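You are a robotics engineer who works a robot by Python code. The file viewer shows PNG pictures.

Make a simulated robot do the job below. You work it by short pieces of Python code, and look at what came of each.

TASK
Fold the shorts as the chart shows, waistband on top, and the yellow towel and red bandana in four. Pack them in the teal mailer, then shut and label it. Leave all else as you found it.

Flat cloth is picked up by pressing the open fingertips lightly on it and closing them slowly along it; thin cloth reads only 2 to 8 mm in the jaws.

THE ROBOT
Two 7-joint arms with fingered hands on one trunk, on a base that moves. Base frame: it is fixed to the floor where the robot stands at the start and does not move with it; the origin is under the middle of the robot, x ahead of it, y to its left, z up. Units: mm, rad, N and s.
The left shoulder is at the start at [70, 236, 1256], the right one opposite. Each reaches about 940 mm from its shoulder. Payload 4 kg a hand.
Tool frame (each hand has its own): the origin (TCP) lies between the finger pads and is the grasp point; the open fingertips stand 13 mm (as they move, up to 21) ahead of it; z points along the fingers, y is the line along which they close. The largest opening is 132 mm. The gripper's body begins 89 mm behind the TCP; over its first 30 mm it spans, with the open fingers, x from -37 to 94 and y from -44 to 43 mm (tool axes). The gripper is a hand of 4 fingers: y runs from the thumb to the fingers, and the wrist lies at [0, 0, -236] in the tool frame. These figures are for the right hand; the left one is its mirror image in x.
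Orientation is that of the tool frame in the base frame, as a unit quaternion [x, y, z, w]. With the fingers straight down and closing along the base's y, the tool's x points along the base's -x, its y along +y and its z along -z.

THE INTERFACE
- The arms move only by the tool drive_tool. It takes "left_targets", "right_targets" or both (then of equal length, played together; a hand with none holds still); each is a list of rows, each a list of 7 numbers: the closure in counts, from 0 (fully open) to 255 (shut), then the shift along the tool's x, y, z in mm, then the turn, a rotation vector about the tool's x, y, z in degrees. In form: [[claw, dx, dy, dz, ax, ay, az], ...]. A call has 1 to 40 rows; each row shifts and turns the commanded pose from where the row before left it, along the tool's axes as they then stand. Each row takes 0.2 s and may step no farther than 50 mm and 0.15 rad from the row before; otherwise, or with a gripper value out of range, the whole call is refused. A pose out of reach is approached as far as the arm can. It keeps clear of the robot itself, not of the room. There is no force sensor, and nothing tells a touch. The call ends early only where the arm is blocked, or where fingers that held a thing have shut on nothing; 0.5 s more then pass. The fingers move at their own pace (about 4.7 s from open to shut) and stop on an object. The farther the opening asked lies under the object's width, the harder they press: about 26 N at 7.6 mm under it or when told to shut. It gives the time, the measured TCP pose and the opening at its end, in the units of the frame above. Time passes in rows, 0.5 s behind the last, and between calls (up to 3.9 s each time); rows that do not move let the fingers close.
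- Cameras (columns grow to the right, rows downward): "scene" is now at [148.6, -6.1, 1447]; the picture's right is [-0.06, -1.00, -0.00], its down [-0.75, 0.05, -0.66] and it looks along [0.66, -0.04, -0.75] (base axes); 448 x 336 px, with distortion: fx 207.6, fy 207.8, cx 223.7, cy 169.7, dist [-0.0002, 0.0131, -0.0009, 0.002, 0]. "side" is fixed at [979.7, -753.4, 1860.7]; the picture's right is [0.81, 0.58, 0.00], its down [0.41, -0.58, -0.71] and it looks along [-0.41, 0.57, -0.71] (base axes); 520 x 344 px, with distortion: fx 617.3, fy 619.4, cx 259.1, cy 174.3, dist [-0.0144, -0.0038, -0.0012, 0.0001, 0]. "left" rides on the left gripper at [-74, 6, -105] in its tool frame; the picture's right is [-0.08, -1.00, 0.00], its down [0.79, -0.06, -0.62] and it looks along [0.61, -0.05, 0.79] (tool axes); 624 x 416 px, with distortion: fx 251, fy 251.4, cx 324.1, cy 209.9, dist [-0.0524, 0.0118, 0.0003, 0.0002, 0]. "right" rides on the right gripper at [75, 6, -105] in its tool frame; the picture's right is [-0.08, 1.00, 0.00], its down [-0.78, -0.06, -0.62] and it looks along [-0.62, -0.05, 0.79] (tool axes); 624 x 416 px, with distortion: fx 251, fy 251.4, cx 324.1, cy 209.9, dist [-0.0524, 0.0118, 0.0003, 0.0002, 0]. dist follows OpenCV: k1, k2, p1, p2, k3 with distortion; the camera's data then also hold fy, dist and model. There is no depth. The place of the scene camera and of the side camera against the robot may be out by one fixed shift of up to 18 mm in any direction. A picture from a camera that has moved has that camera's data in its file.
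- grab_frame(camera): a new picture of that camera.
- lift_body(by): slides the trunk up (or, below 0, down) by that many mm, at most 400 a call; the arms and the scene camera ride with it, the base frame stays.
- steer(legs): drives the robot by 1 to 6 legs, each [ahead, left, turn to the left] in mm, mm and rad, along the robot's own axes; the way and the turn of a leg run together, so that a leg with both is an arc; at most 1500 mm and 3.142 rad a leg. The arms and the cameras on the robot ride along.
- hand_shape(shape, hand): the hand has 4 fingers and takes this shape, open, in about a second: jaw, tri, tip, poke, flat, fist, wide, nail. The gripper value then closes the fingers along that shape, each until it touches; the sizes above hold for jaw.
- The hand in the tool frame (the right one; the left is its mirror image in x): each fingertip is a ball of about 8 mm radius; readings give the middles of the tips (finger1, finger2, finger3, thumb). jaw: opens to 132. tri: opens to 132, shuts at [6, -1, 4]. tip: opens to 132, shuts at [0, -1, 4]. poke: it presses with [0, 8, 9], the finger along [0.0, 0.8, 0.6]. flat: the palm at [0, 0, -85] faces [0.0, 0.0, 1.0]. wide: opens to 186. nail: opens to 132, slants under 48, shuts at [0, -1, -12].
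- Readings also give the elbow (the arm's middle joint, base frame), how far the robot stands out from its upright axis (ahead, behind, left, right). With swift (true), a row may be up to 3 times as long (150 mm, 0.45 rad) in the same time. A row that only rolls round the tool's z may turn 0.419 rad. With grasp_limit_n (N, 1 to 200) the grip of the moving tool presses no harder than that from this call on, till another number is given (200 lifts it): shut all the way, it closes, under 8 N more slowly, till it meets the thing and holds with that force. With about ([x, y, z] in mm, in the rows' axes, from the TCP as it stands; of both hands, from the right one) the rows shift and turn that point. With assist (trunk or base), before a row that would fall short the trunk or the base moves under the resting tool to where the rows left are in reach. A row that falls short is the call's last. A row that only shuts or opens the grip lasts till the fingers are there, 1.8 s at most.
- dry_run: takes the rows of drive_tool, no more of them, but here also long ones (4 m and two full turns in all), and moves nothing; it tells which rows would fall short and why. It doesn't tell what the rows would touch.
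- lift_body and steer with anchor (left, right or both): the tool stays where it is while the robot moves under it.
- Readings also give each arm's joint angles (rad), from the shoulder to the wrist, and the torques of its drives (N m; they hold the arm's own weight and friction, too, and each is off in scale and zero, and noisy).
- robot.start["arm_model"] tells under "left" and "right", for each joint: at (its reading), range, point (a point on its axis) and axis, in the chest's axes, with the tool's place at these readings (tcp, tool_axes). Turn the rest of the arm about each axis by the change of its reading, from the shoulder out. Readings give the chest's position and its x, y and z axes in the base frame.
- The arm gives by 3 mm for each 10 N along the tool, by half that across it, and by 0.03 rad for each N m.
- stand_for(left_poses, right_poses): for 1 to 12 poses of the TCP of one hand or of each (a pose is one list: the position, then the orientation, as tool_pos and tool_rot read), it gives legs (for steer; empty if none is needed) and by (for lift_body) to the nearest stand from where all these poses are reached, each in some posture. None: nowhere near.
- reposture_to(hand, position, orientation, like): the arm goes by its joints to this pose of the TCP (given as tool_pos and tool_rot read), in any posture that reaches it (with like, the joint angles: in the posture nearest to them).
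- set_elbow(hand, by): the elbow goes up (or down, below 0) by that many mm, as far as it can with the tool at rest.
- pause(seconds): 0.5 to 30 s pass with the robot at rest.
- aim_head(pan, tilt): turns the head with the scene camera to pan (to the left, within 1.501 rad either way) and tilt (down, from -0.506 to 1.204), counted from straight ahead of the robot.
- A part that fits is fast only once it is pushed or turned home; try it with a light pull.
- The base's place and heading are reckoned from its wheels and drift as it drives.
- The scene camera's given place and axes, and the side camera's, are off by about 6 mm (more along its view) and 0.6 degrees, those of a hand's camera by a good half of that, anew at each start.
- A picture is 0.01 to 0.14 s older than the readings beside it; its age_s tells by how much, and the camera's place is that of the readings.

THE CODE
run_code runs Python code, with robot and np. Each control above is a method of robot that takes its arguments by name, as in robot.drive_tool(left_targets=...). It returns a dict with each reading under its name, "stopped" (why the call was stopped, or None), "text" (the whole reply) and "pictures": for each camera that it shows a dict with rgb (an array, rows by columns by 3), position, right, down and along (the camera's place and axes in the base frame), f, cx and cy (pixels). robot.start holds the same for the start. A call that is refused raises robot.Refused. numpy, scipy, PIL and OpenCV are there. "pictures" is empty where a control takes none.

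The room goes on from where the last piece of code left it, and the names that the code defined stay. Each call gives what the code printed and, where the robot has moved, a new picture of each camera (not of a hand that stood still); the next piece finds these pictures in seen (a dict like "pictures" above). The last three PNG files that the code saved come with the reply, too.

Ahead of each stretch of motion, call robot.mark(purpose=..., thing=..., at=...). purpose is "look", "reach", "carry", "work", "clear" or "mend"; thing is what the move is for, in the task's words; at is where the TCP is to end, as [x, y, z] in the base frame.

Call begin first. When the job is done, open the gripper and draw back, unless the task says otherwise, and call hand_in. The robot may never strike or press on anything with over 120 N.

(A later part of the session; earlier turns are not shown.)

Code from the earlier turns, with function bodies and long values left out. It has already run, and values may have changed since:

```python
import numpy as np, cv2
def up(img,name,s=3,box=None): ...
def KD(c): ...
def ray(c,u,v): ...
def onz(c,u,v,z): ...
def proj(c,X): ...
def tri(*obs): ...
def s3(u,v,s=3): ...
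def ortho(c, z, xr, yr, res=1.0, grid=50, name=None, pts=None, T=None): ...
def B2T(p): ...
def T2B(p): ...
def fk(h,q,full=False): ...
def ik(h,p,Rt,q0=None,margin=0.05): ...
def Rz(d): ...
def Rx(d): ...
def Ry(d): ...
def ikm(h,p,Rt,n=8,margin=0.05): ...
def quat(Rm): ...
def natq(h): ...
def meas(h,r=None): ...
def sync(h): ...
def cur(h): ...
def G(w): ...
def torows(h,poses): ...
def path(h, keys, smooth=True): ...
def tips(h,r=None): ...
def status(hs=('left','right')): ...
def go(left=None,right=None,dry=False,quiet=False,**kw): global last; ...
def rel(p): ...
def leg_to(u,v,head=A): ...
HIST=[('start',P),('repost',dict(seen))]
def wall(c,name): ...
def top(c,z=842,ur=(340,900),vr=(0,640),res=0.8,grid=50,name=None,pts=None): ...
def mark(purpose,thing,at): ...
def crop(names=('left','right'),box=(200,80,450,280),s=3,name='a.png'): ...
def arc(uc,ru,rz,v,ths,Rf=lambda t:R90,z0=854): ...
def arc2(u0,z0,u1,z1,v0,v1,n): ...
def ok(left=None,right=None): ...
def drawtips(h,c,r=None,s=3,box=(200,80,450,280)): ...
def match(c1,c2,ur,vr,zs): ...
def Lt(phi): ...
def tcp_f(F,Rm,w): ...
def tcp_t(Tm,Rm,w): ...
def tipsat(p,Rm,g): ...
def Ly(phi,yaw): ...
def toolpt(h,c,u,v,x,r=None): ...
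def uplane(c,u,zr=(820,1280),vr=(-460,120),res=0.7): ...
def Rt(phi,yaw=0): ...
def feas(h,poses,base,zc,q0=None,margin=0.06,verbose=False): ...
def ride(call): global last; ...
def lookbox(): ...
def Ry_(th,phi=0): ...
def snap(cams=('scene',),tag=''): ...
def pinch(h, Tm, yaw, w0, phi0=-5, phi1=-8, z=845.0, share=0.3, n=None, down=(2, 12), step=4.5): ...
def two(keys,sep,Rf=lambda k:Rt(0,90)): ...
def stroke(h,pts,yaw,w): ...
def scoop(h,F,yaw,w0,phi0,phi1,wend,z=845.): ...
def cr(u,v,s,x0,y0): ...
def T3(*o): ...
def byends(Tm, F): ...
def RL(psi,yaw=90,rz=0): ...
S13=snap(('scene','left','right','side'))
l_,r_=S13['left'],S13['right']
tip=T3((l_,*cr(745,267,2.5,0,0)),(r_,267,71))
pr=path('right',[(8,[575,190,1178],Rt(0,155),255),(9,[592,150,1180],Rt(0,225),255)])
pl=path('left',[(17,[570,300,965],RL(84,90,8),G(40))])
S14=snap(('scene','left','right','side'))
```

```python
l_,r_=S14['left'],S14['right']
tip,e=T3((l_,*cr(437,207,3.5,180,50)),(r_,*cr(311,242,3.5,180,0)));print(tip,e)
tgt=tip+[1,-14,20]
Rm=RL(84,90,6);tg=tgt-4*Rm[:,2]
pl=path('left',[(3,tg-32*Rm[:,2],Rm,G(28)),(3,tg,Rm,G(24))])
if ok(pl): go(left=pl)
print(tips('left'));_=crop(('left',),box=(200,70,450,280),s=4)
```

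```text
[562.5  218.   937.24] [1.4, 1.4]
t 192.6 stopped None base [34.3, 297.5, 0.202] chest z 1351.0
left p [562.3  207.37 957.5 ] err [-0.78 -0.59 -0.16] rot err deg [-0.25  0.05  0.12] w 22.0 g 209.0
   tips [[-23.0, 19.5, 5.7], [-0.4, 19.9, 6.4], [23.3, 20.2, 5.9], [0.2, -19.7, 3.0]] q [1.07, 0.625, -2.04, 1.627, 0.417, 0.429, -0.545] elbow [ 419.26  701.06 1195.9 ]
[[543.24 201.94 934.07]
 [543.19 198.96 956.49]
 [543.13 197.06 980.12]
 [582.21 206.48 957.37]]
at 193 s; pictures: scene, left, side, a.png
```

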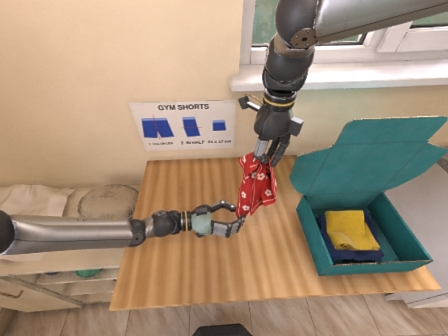

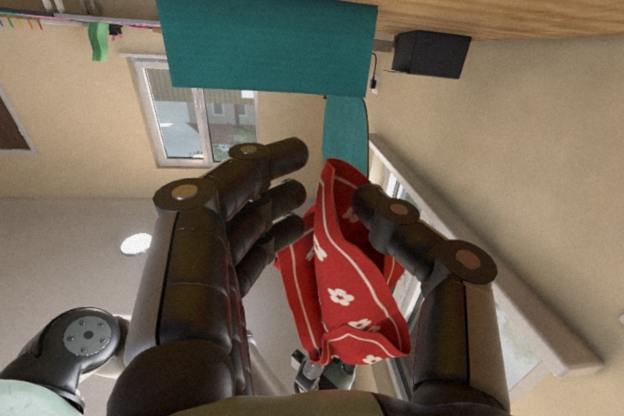

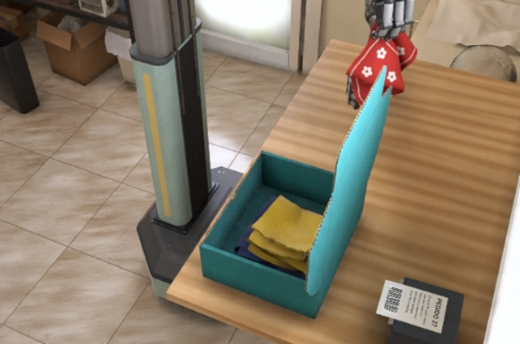

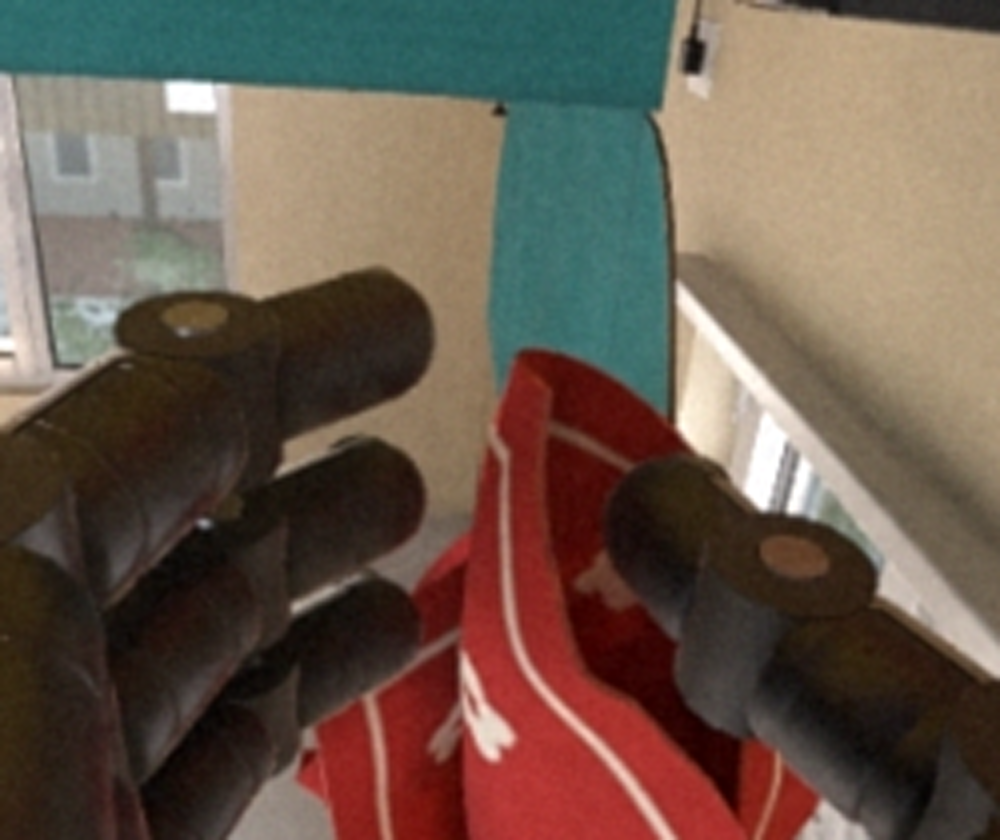

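```python
l2=HIST[-1][1]['left']
print(proj(l2,T2B(tip)))
X,e=T3((l_,*cr(446,210,3.5,180,50)),(l2,*cr(549,393,4,200,70)));print('tip',X,e)
Xw,e=T3((l_,*cr(425,256,3.5,180,50)),(l2,*cr(492,432,4,200,70)));print('white',Xw,e)
Xb,e=T3((l_,*cr(490,400,3.5,180,50)),(l2,*cr(595,680,4,200,70)));print('bend',Xb,e)
p,Rm_=meas('left');print([Rm_.T@(a-p) for a in (X,Xw,Xb,tip)])
```

```text
[[334.92 168.05]]
tip [563.52 215.31 938.43] [0.4, 0.4]
white [560.26 194.   953.25] [0.2, 0.2]
bend [575.34 211.4  982.72] [0.1, 0.1]
[array([-19.75,  -2.08,  -5.82]), array([-2.92,  3.45, 13.44]), array([ 24.85, -13.35,  -5.14]), array([-21.21,  -1.36,  -8.47])]
at 193 s; pictures: none, as the robot has not moved
```

```python
p,Rm,g=cur('left')
pl=path('left',[(2,p+7*Rm[:,2]+[1,0,0],None,G(16)),(4,None,None,255),(2,None,None,255)])
go(left=pl,grasp_limit_n=14)
mark('work','red bandana (spread)',[540,400,1100.])
# swing the corner up level with the right hand, still slack
pl=path('left',[(5,[550,300,1020],RL(60,90,4),255),(6,[545,365,1105],RL(25,90,0),255),(4,None,None,255)])
pr=path('right',[(5,[575,150,1165],Rt(0,190),255),(6,[550,150,1130],Rt(0,145),255),(4,[545,150,1120],Rt(0,120),255)])
print([round(np.linalg.norm(a[0]-b[0])) for a,b in zip(pl,pr)])
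if ok(pl,pr): go(left=pl,right=pr)
S15=snap(('scene','left','right','side'))
up(S15['scene']['rgb'],'a.png',6,(110,120,310,290));up(S15['right']['rgb'],'b.png',3,(150,0,480,400));up(S15['left']['rgb'],'c.png',3,(150,0,480,400))
```

```text
t 199.3 stopped None base [34.3, 297.6, 0.202] chest z 1351.0
left p [564.49 199.76 957.  ] err [-0.32 -1.28  0.07] rot err deg [-0.19 -0.01  0.18] w 0.0 g 255.0
   tips [[-22.9, -2.5, 2.0], [0.0, 9.4, 6.4], [23.5, -5.6, 2.8], [-0.6, -6.0, 3.3]] q [1.066, 0.607, -2.032, 1.613, 0.412, 0.422, -0.541] elbow [ 421.14  695.36 1193.  ]
[224, 218, 215, 212, 210, 208, 206, 208, 211, 215, 217, 216, 216, 216, 216]
t 203.6 stopped None base [34.3, 297.6, 0.202] chest z 1350.1
left p [ 544.57  364.52 1105.1 ] err [-0.43 -0.48  0.1 ] rot err deg [0.12 0.08 0.24] w 0.0 g 255.0
   tips [[-22.9, -2.5, 2.0], [0.7, 9.8, 8.0], [23.5, -5.6, 2.8], [-0.4, -3.8, 2.9]] q [2.077, 0.763, -2.075, 2.159, -0.815, 0.295, -0.11] elbow [ 408.16  741.29 1468.1 ]
right p [ 544.47  149.39 1120.9 ] err [-0.53 -0.61  0.9 ] rot err deg [ 0.09 -0.07  0.04] w 0.0 g 255.0
   tips [[23.0, 0.7, 2.8], [-0.3, 13.2, 7.3], [-22.9, 2.4, 3.2], [-0.1, -4.5, 2.2]] q [2.194, 0.534, -2.063, 2.105, -1.171, 0.375, -0.581] elbow [ 427.01 -103.74 1521.  ]
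at 204 s; pictures: scene, right, left, side, a.png, b.png, c.png
```

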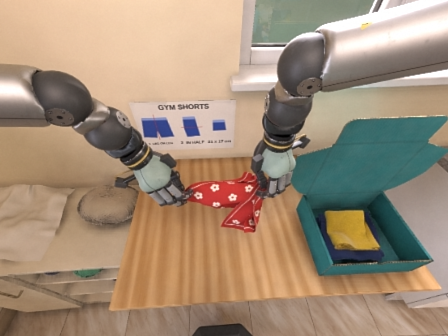

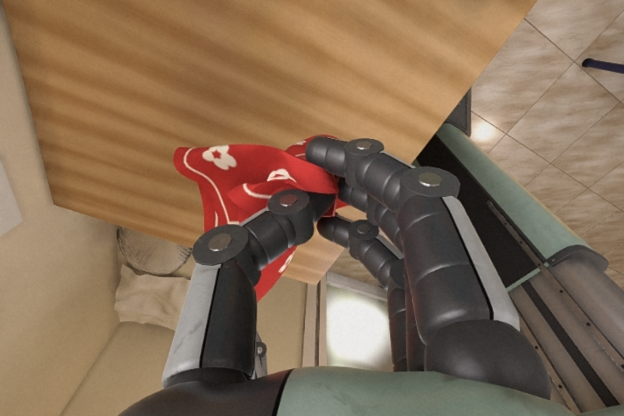

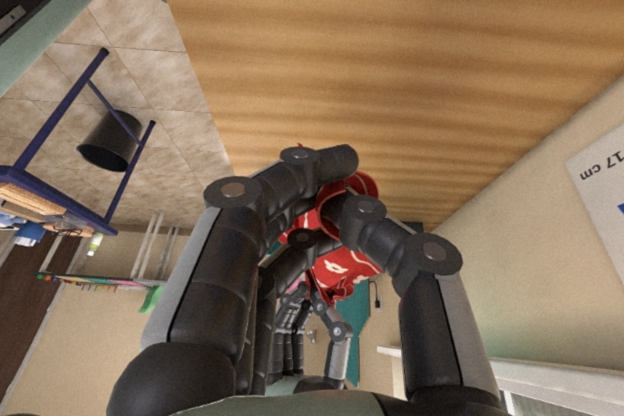

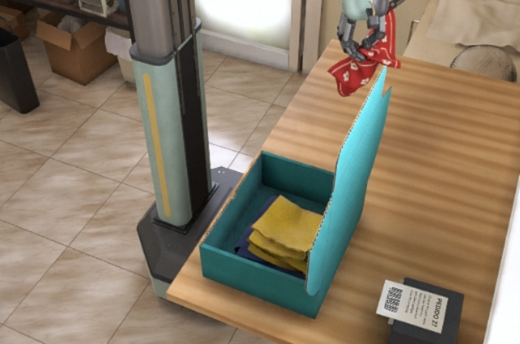

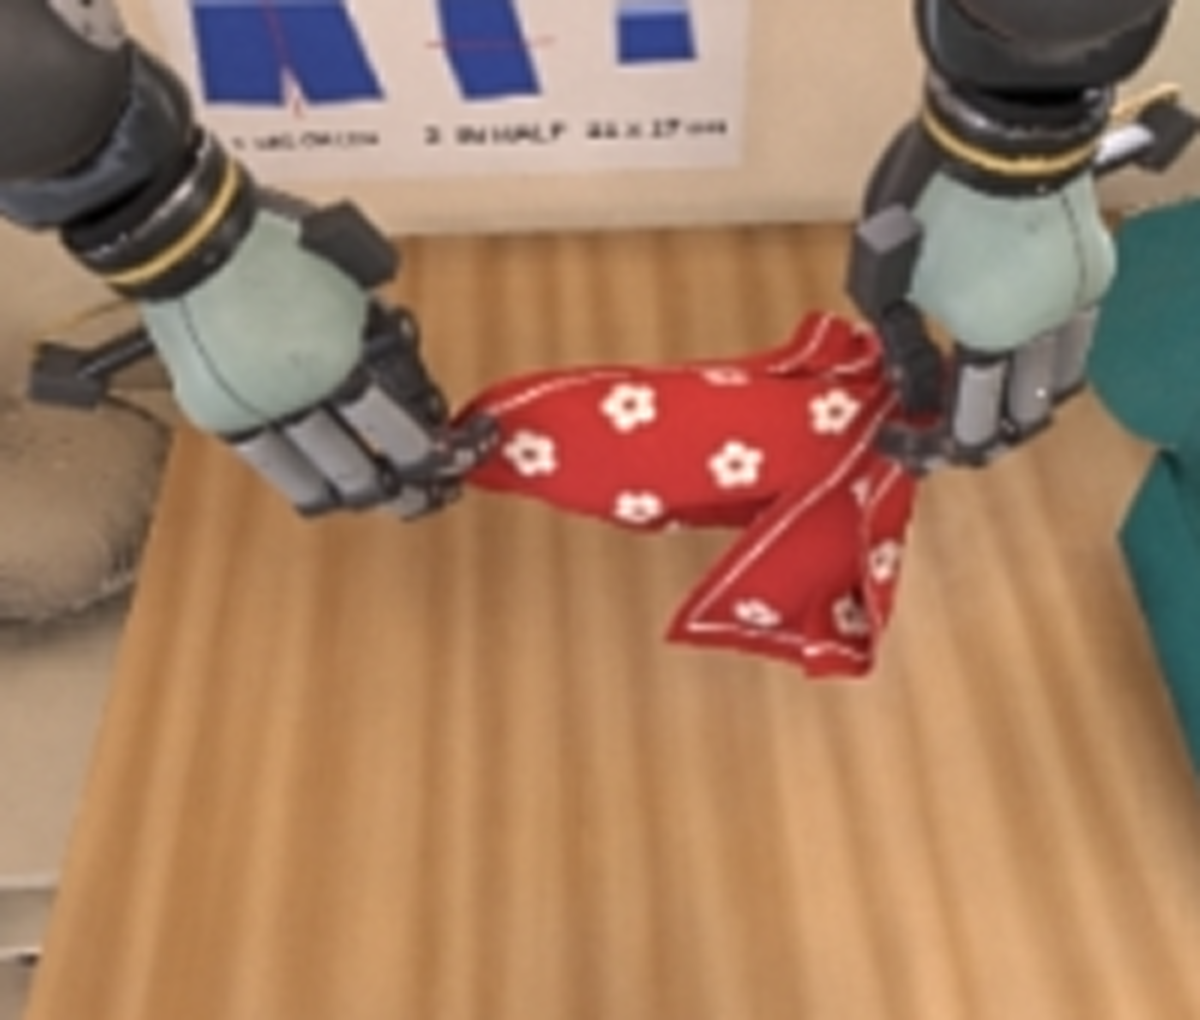

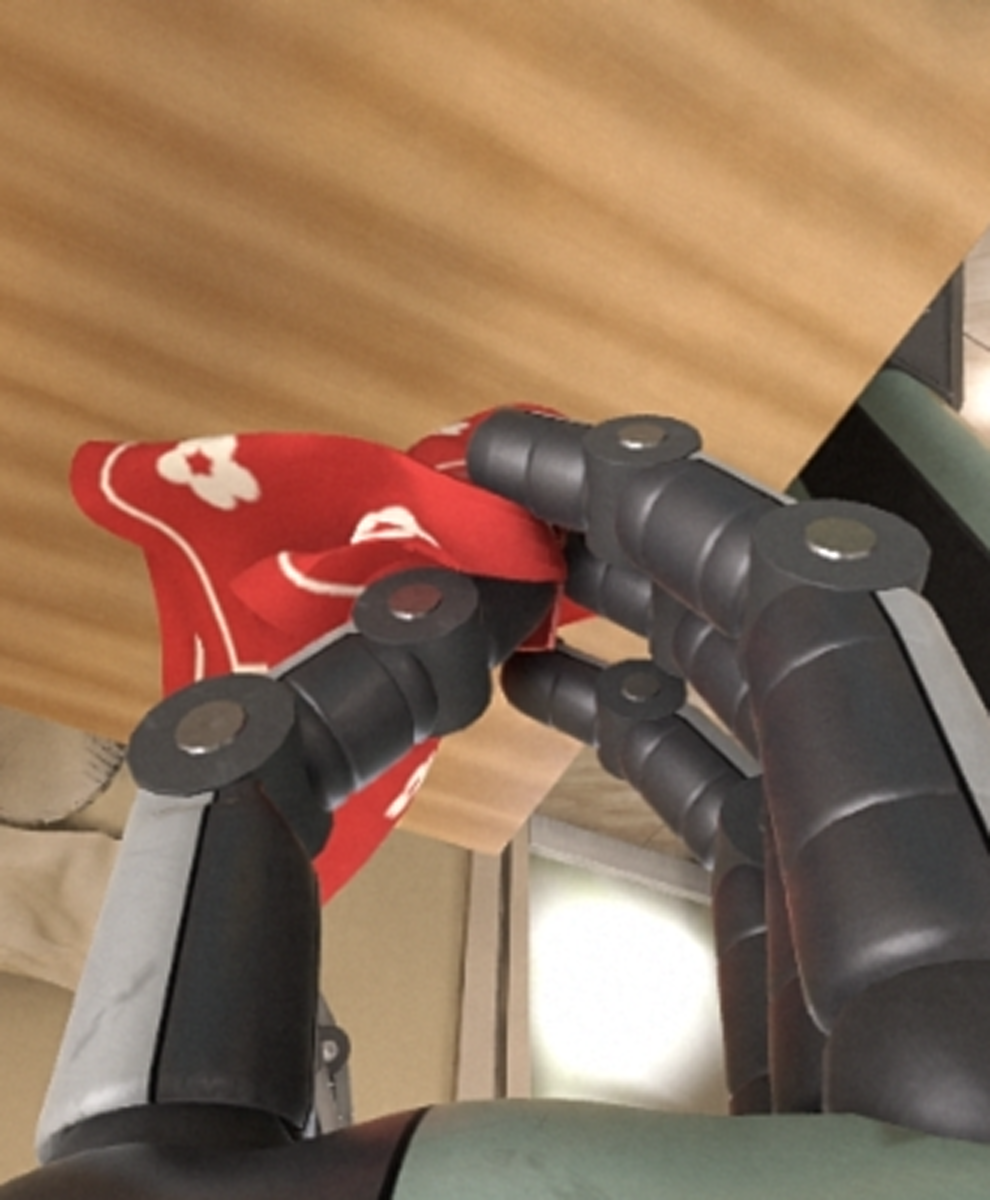

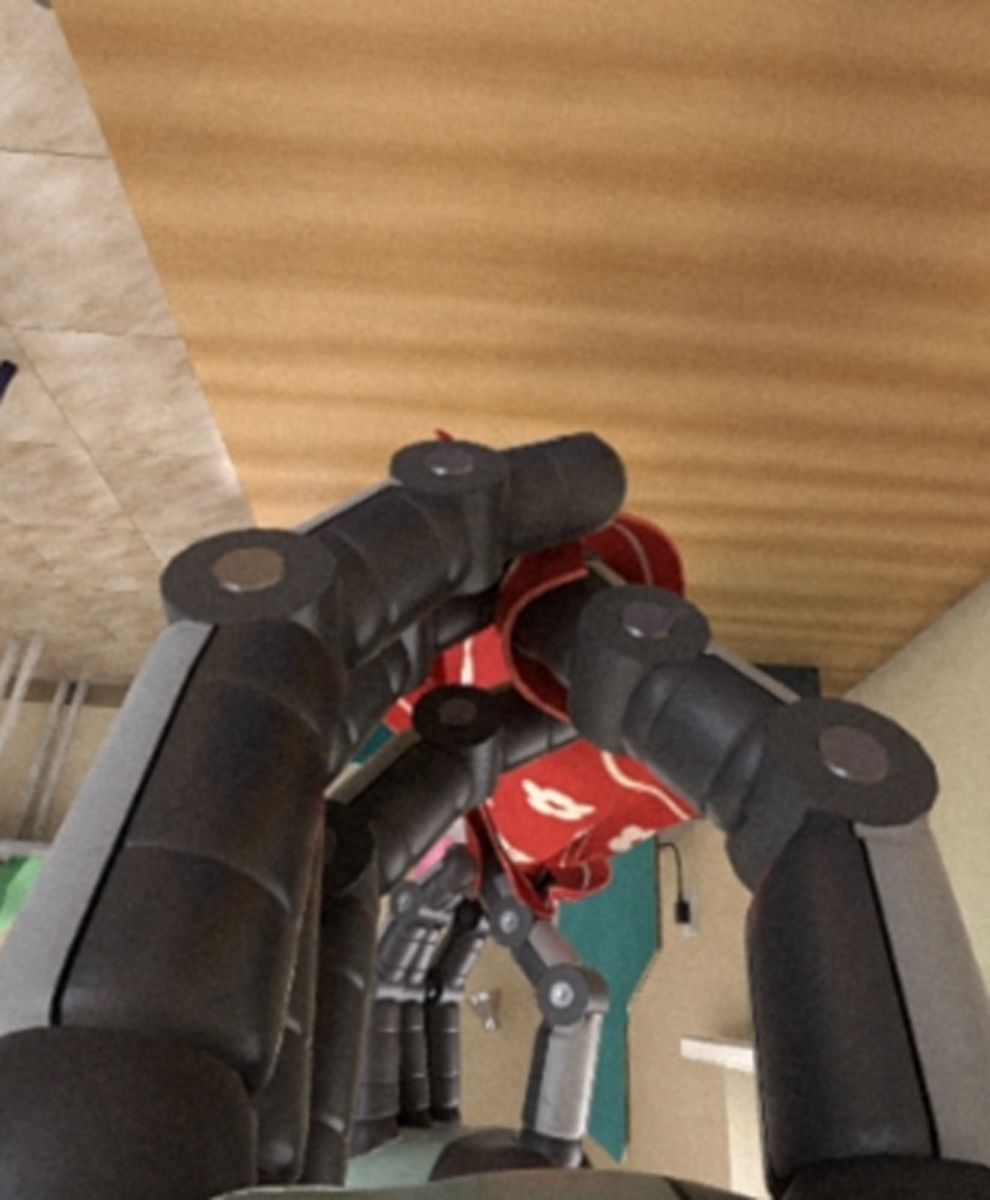

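```python
pr=path('right',[(2,None,None,255),(6,[540,115,1115],Rt(0,115),255)])
go(right=pr,grasp_limit_n=5);status(('left',))
S15=snap(('scene','left','right','side'))
up(S15['scene']['rgb'],'a.png',6,(110,120,310,290));up(S15['right']['rgb'],'b.png',3,(150,0,480,400))
```

```text
t 206.5 stopped None base [34.3, 297.5, 0.202] chest z 1350.8
right p [ 539.78  114.72 1116.3 ] err [-0.22 -0.28  1.3 ] rot err deg [-0.07 -0.09 -0.04] w 0.0 g 255.0
   tips [[22.9, 2.3, 4.5], [-0.3, 13.2, 7.3], [-22.6, 2.7, 2.2], [0.6, -3.8, 2.9]] q [2.215, 0.623, -2.11, 2.149, -1.18, 0.353, -0.553] elbow [ 411.71 -130.98 1517.1 ]
t 206.5 stopped None base [34.3, 297.5, 0.202] chest z 1350.8
left p [ 544.51  364.22 1105.1 ] err [-0.49 -0.78  0.1 ] rot err deg [0.12 0.08 0.24] w 0.0 g 255.0
   tips [[-22.9, -2.5, 2.0], [0.7, 9.8, 8.0], [23.5, -5.6, 2.8], [-0.4, -3.8, 2.9]] q [2.075, 0.763, -2.075, 2.159, -0.813, 0.293, -0.112] elbow [ 407.81  740.13 1468.9 ]
at 207 s; pictures: scene, right, side, a.png, b.png
```

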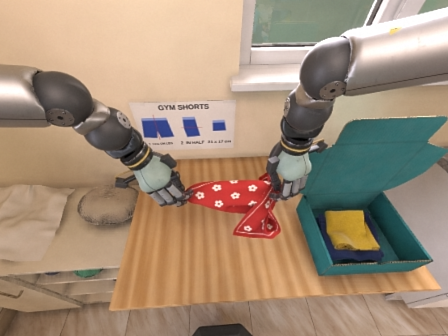

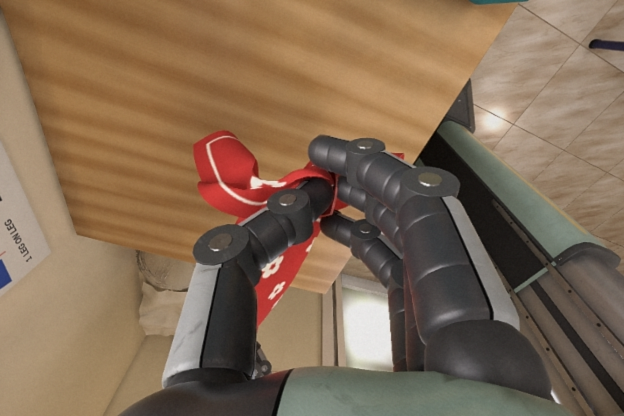

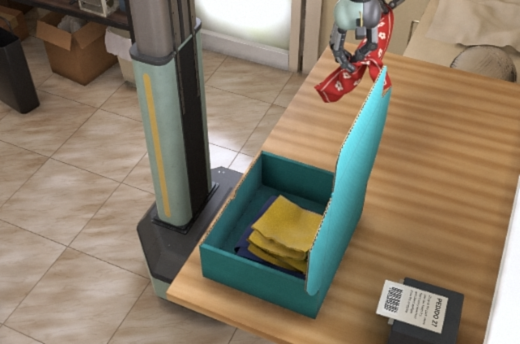

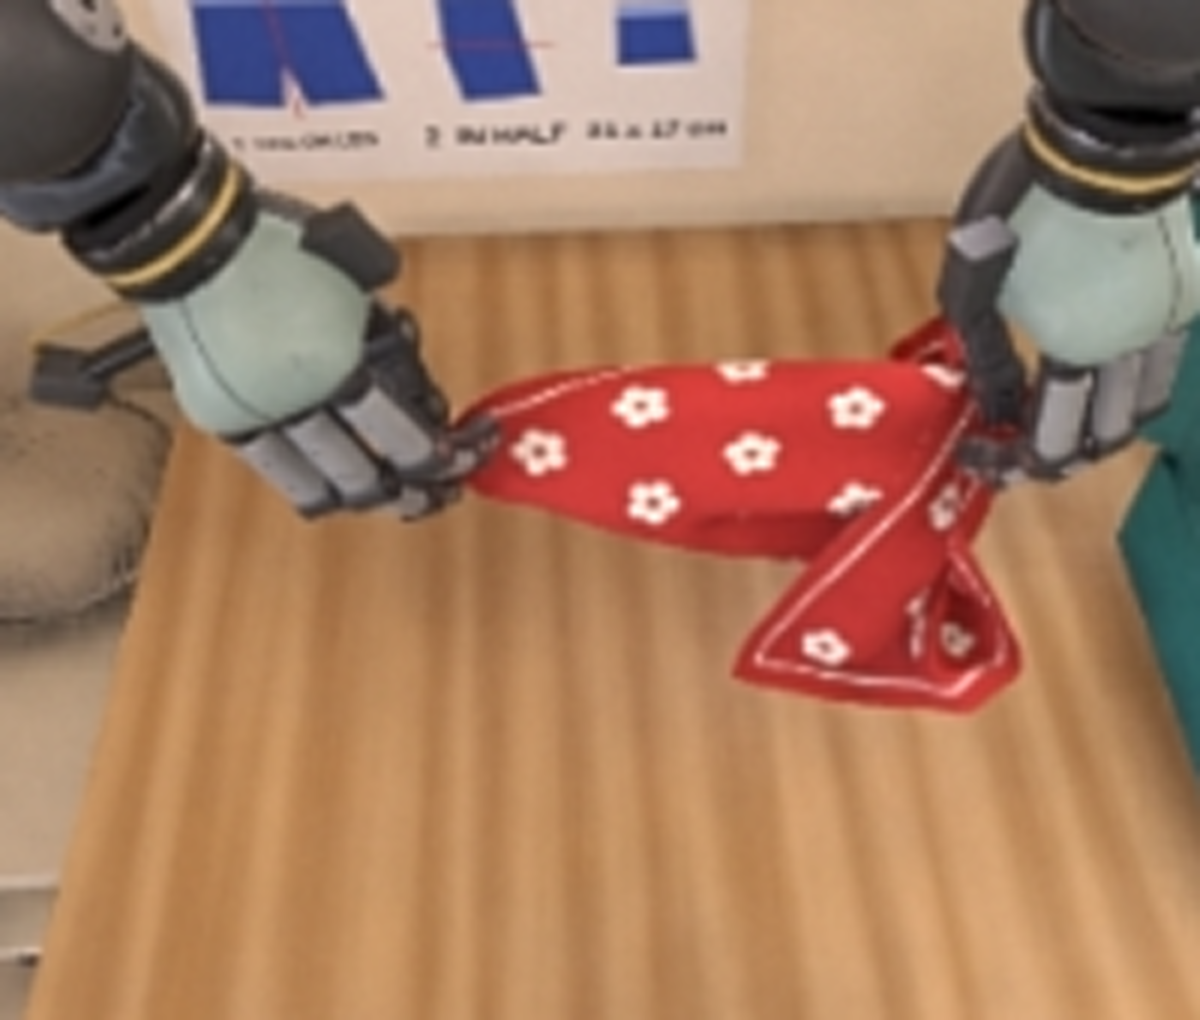

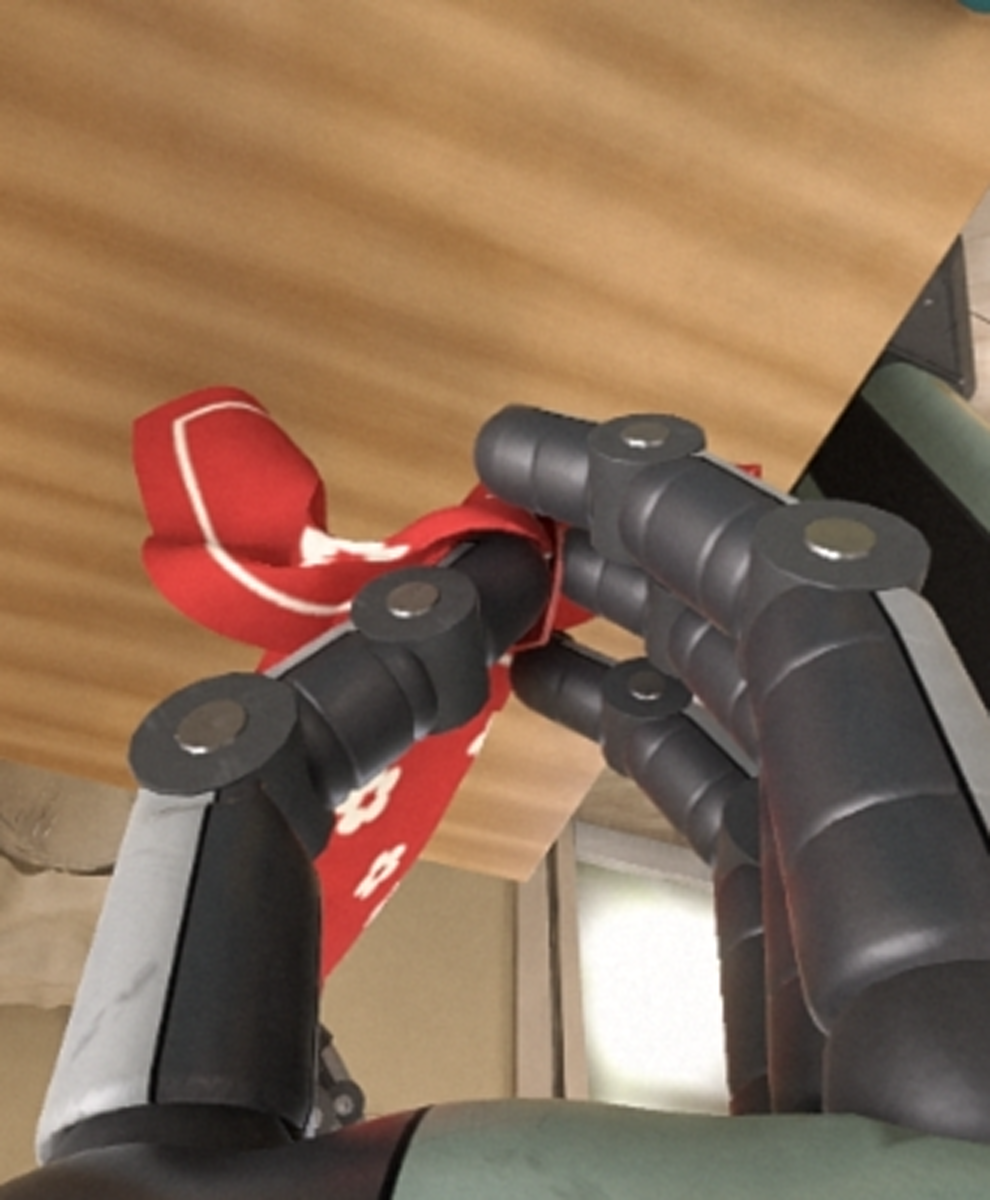

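```python
pr=path('right',[(5,[532,90,1112],Rt(0,108),255)])
go(right=pr,grasp_limit_n=5);status(('left',))
S15=snap(('scene','left','right','side'))
up(S15['scene']['rgb'],'a.png',6,(110,120,330,290));up(S15['right']['rgb'],'b.png',3,(150,0,480,400))
```

```text
t 208.8 stopped None base [34.3, 297.5, 0.202] chest z 1350.8
right p [ 531.52   89.37 1113.  ] err [-0.48 -0.63  1.  ] rot err deg [ 0.15  0.17 -0.22] w 0.0 g 255.0
   tips [[22.9, 2.3, 4.5], [-0.5, 12.3, 7.0], [-22.6, 2.7, 2.2], [0.3, -5.1, 2.7]] q [2.224, 0.703, -2.126, 2.187, -1.204, 0.335, -0.473] elbow [ 397.78 -154.63 1509.2 ]
t 208.8 stopped None base [34.3, 297.5, 0.202] chest z 1350.8
left p [ 544.7   363.67 1105.3 ] err [-0.3  -1.33  0.3 ] rot err deg [0.12 0.08 0.24] w 0.0 g 255.0
   tips [[-22.9, -2.5, 2.0], [0.4, 11.1, 8.2], [23.5, -5.6, 2.8], [-0.4, -3.8, 2.9]] q [2.075, 0.763, -2.075, 2.159, -0.813, 0.293, -0.112] elbow [ 408.23  741.17 1469.  ]
at 209 s; pictures: scene, right, side, a.png, b.png
```

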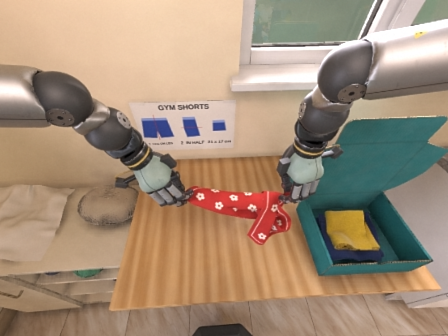

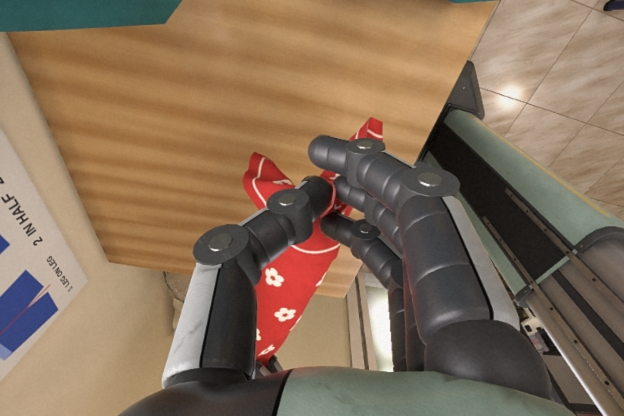

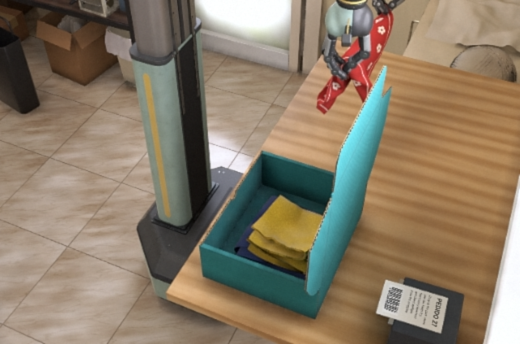

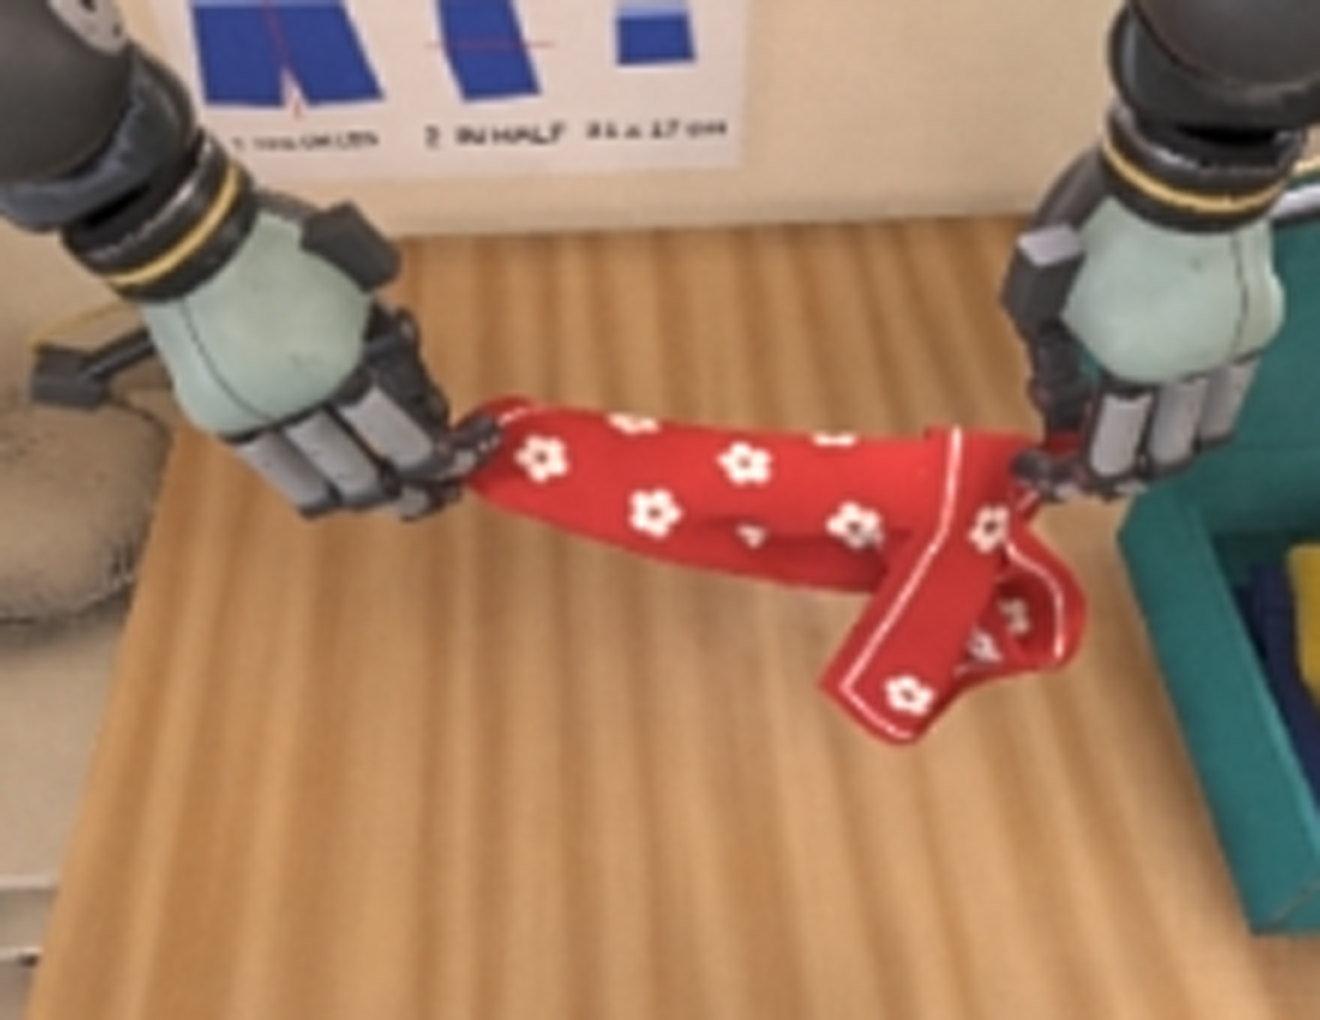

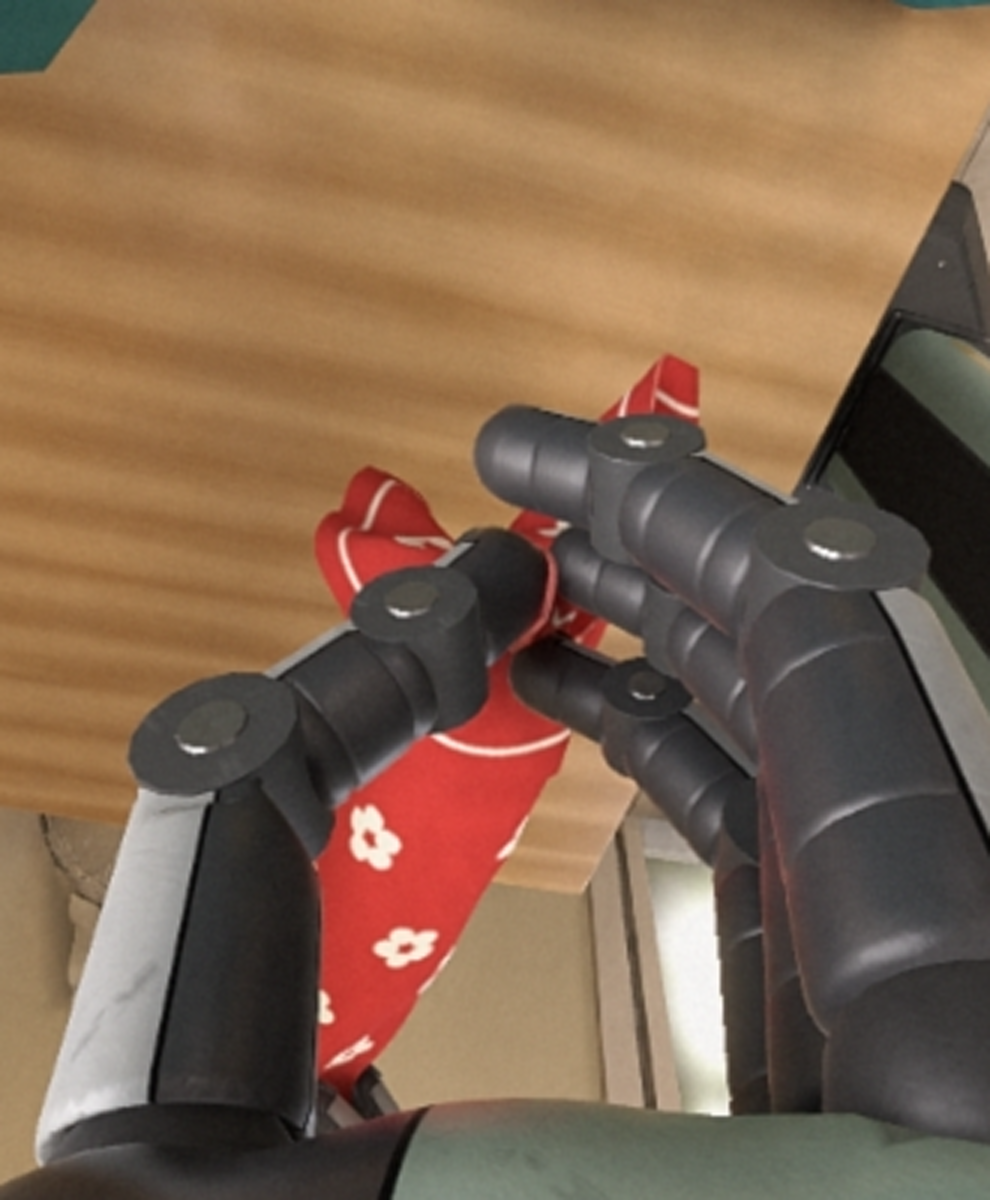

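```python
def RR(psi,yaw): return Rx(psi)@Rt(0,yaw)
for yl,yr in ((-70,250),(-60,245),(-50,235)):
    pl=path('left',[(10,[530,400,1140],RL(35,10),255),(11,[520,425,1165],RL(40,yl),255)])
    pr=path('right',[(10,[525,135,1140],RR(15,178),255),(11,[520,155,1165],RR(25,yr),255)])
    if ok(pl,pr): print(yl,yr);go(left=pl,right=pr,grasp_limit_n=10);break
S15=snap(('scene','left','right','side'))
up(S15['scene']['rgb'],'a.png',5,(70,100,330,310));up(S15['side']['rgb'],'b.png',7,(290,0,450,170))
```

```text
-70 250
t 218.1 stopped None base [34.3, 297.5, 0.202] chest z 1350.8
left p [ 519.27  422.83 1165.6 ] err [-0.73 -2.17  0.6 ] rot err deg [0.01 0.66 1.01] w 0.0 g 255.0
   tips [[-23.1, -1.2, 1.7], [0.3, 11.8, 9.7], [22.9, -2.8, 2.6], [-0.5, -1.2, 2.5]] q [2.525, 1.035, -2.555, 2.265, -0.51, 0.527, -3.007] elbow [ 297.06  810.47 1492.9 ]
right p [ 519.39  154.53 1165.8 ] err [-0.61 -0.47  0.8 ] rot err deg [0.23 0.   0.14] w 0.0 g 255.0
   tips [[22.9, -1.9, 3.2], [0.9, 12.9, 7.5], [-22.9, -0.2, 2.5], [0.2, -2.0, 1.7]] q [2.328, 0.925, -2.157, 2.253, -0.866, 0.468, -2.936] elbow [ 342.88 -212.53 1496.  ]
at 219 s; pictures: scene, right, left, side, a.png, b.png
```

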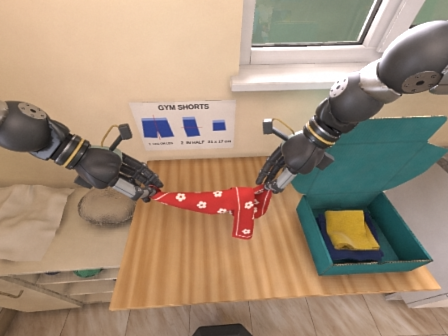

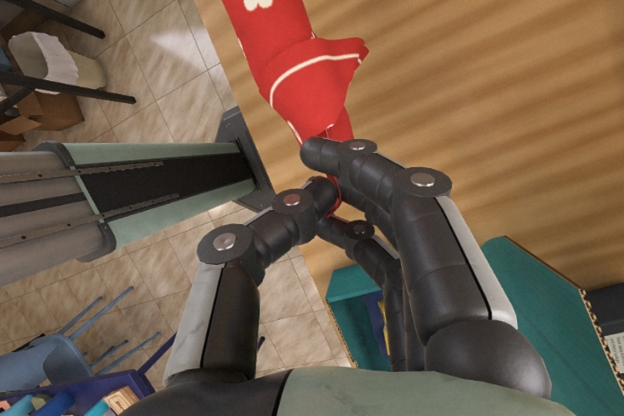

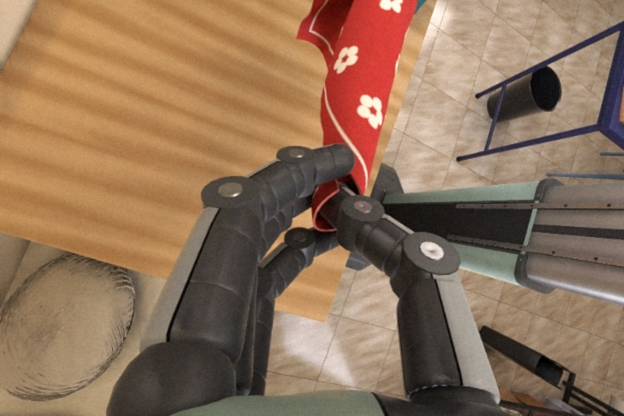

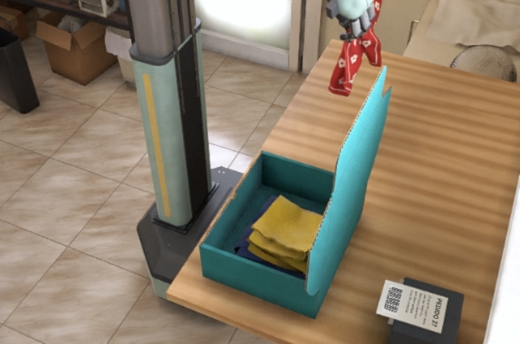

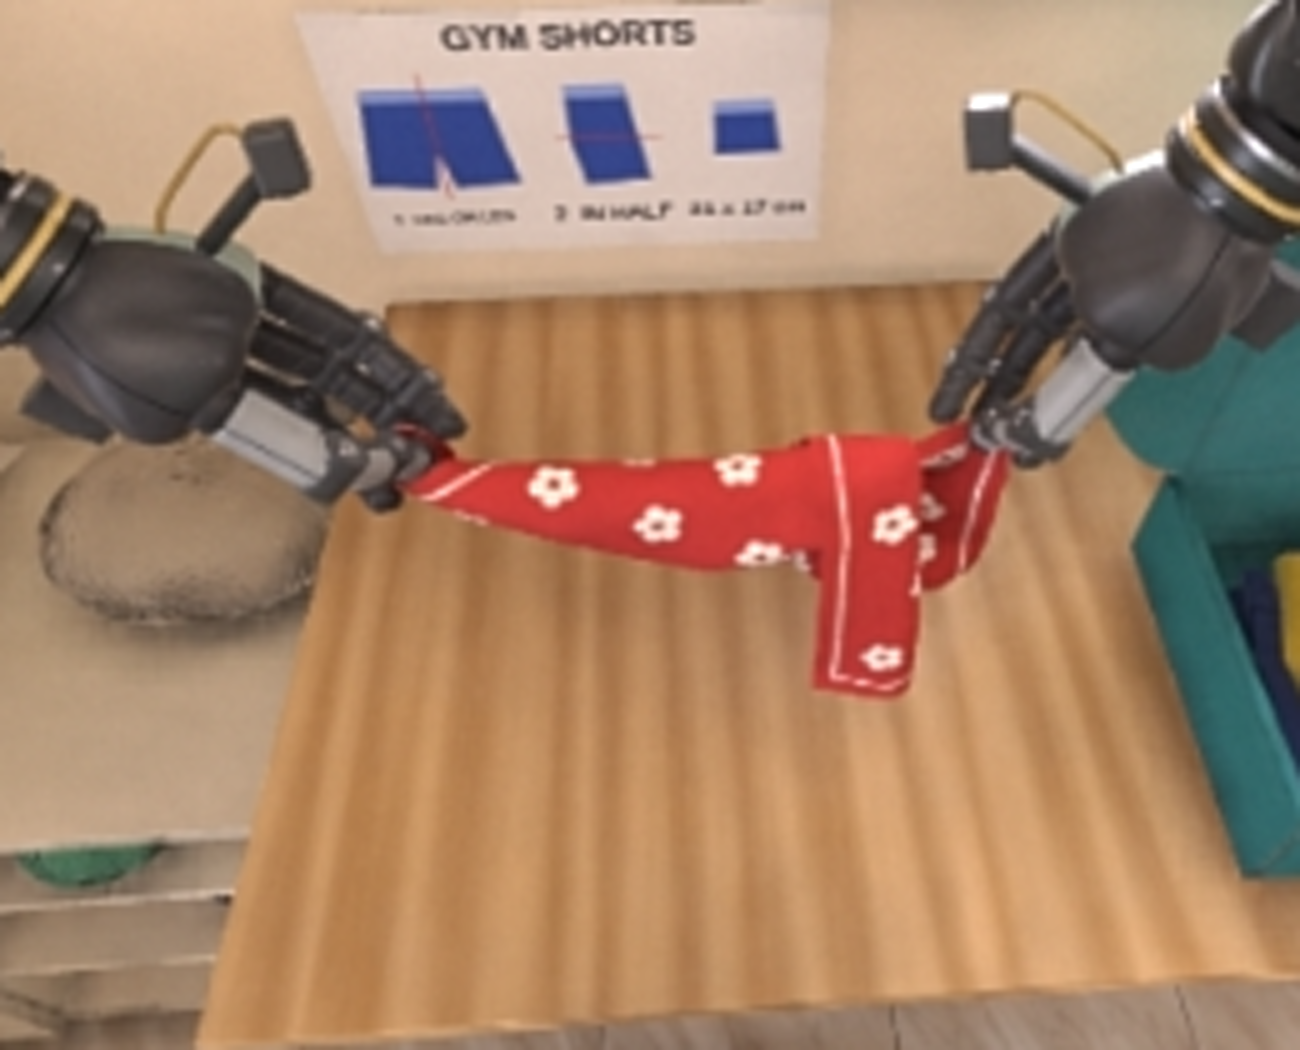

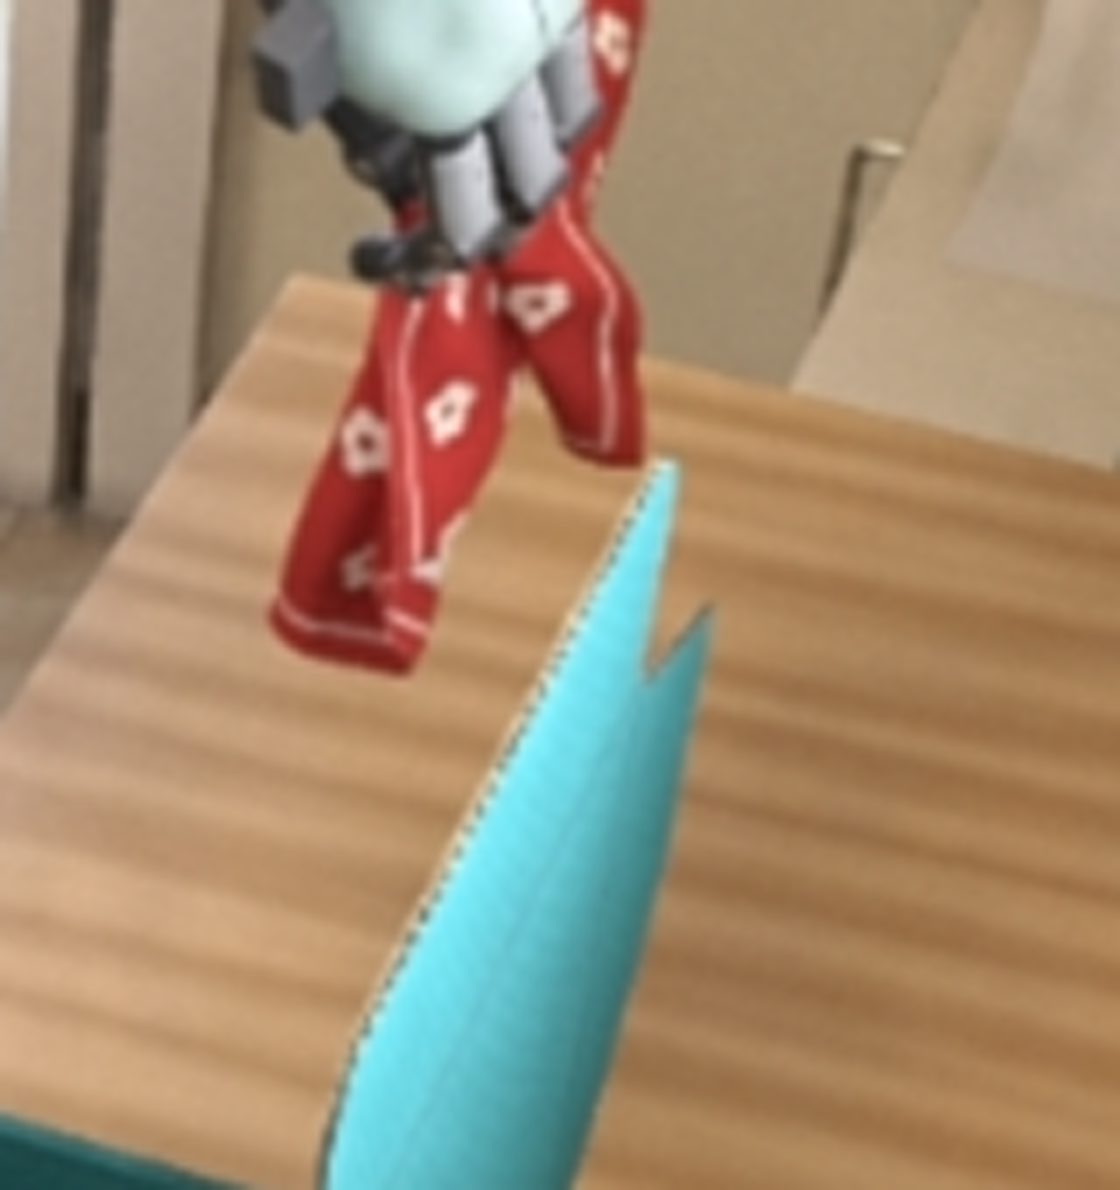

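```python
mark('work','red bandana (shake out)',[520,150,1165.])
du=[40,88,45,0,-25,20,68,95,50,5,0]
RLl,RRr=RL(40,-64),RR(25,246)
pl=[(np.array([520+d,426,1165.]),RLl,255) for d in du];pr=[(np.array([520+d,151,1165.]),RRr,255) for d in du]
if ok(pl,pr): go(left=pl,right=pr,grasp_limit_n=10)
S15=snap(('scene','left','right','side'))
up(S15['scene']['rgb'],'a.png',5,(70,100,330,310));up(S15['side']['rgb'],'b.png',7,(290,0,450,170))
```

```text
t 221.4 stopped None base [34.5, 297.6, 0.202] chest z 1351.1
left p [ 519.8   423.43 1164.7 ] err [-0.2  -2.57 -0.3 ] rot err deg [0.36 0.83 0.89] w 0.0 g 255.0
   tips [[-23.1, -1.2, 1.7], [0.3, 11.8, 9.7], [23.7, -3.5, 2.1], [-0.5, -1.2, 2.5]] q [2.244, 1.157, -2.171, 2.255, -0.756, 0.501, -2.957] elbow [ 303.76  828.38 1439.1 ]
right p [ 519.79  150.56 1165.8 ] err [-0.21 -0.44  0.8 ] rot err deg [-0.05  0.18  0.01] w 0.0 g 255.0
   tips [[22.9, -1.9, 3.2], [-0.6, 12.8, 6.5], [-22.9, -0.2, 2.5], [0.2, -2.0, 1.7]] q [2.377, 0.915, -2.22, 2.257, -0.834, 0.476, -2.862] elbow [ 337.97 -210.58 1505.9 ]
at 222 s; pictures: scene, right, left, side, a.png, b.png
```

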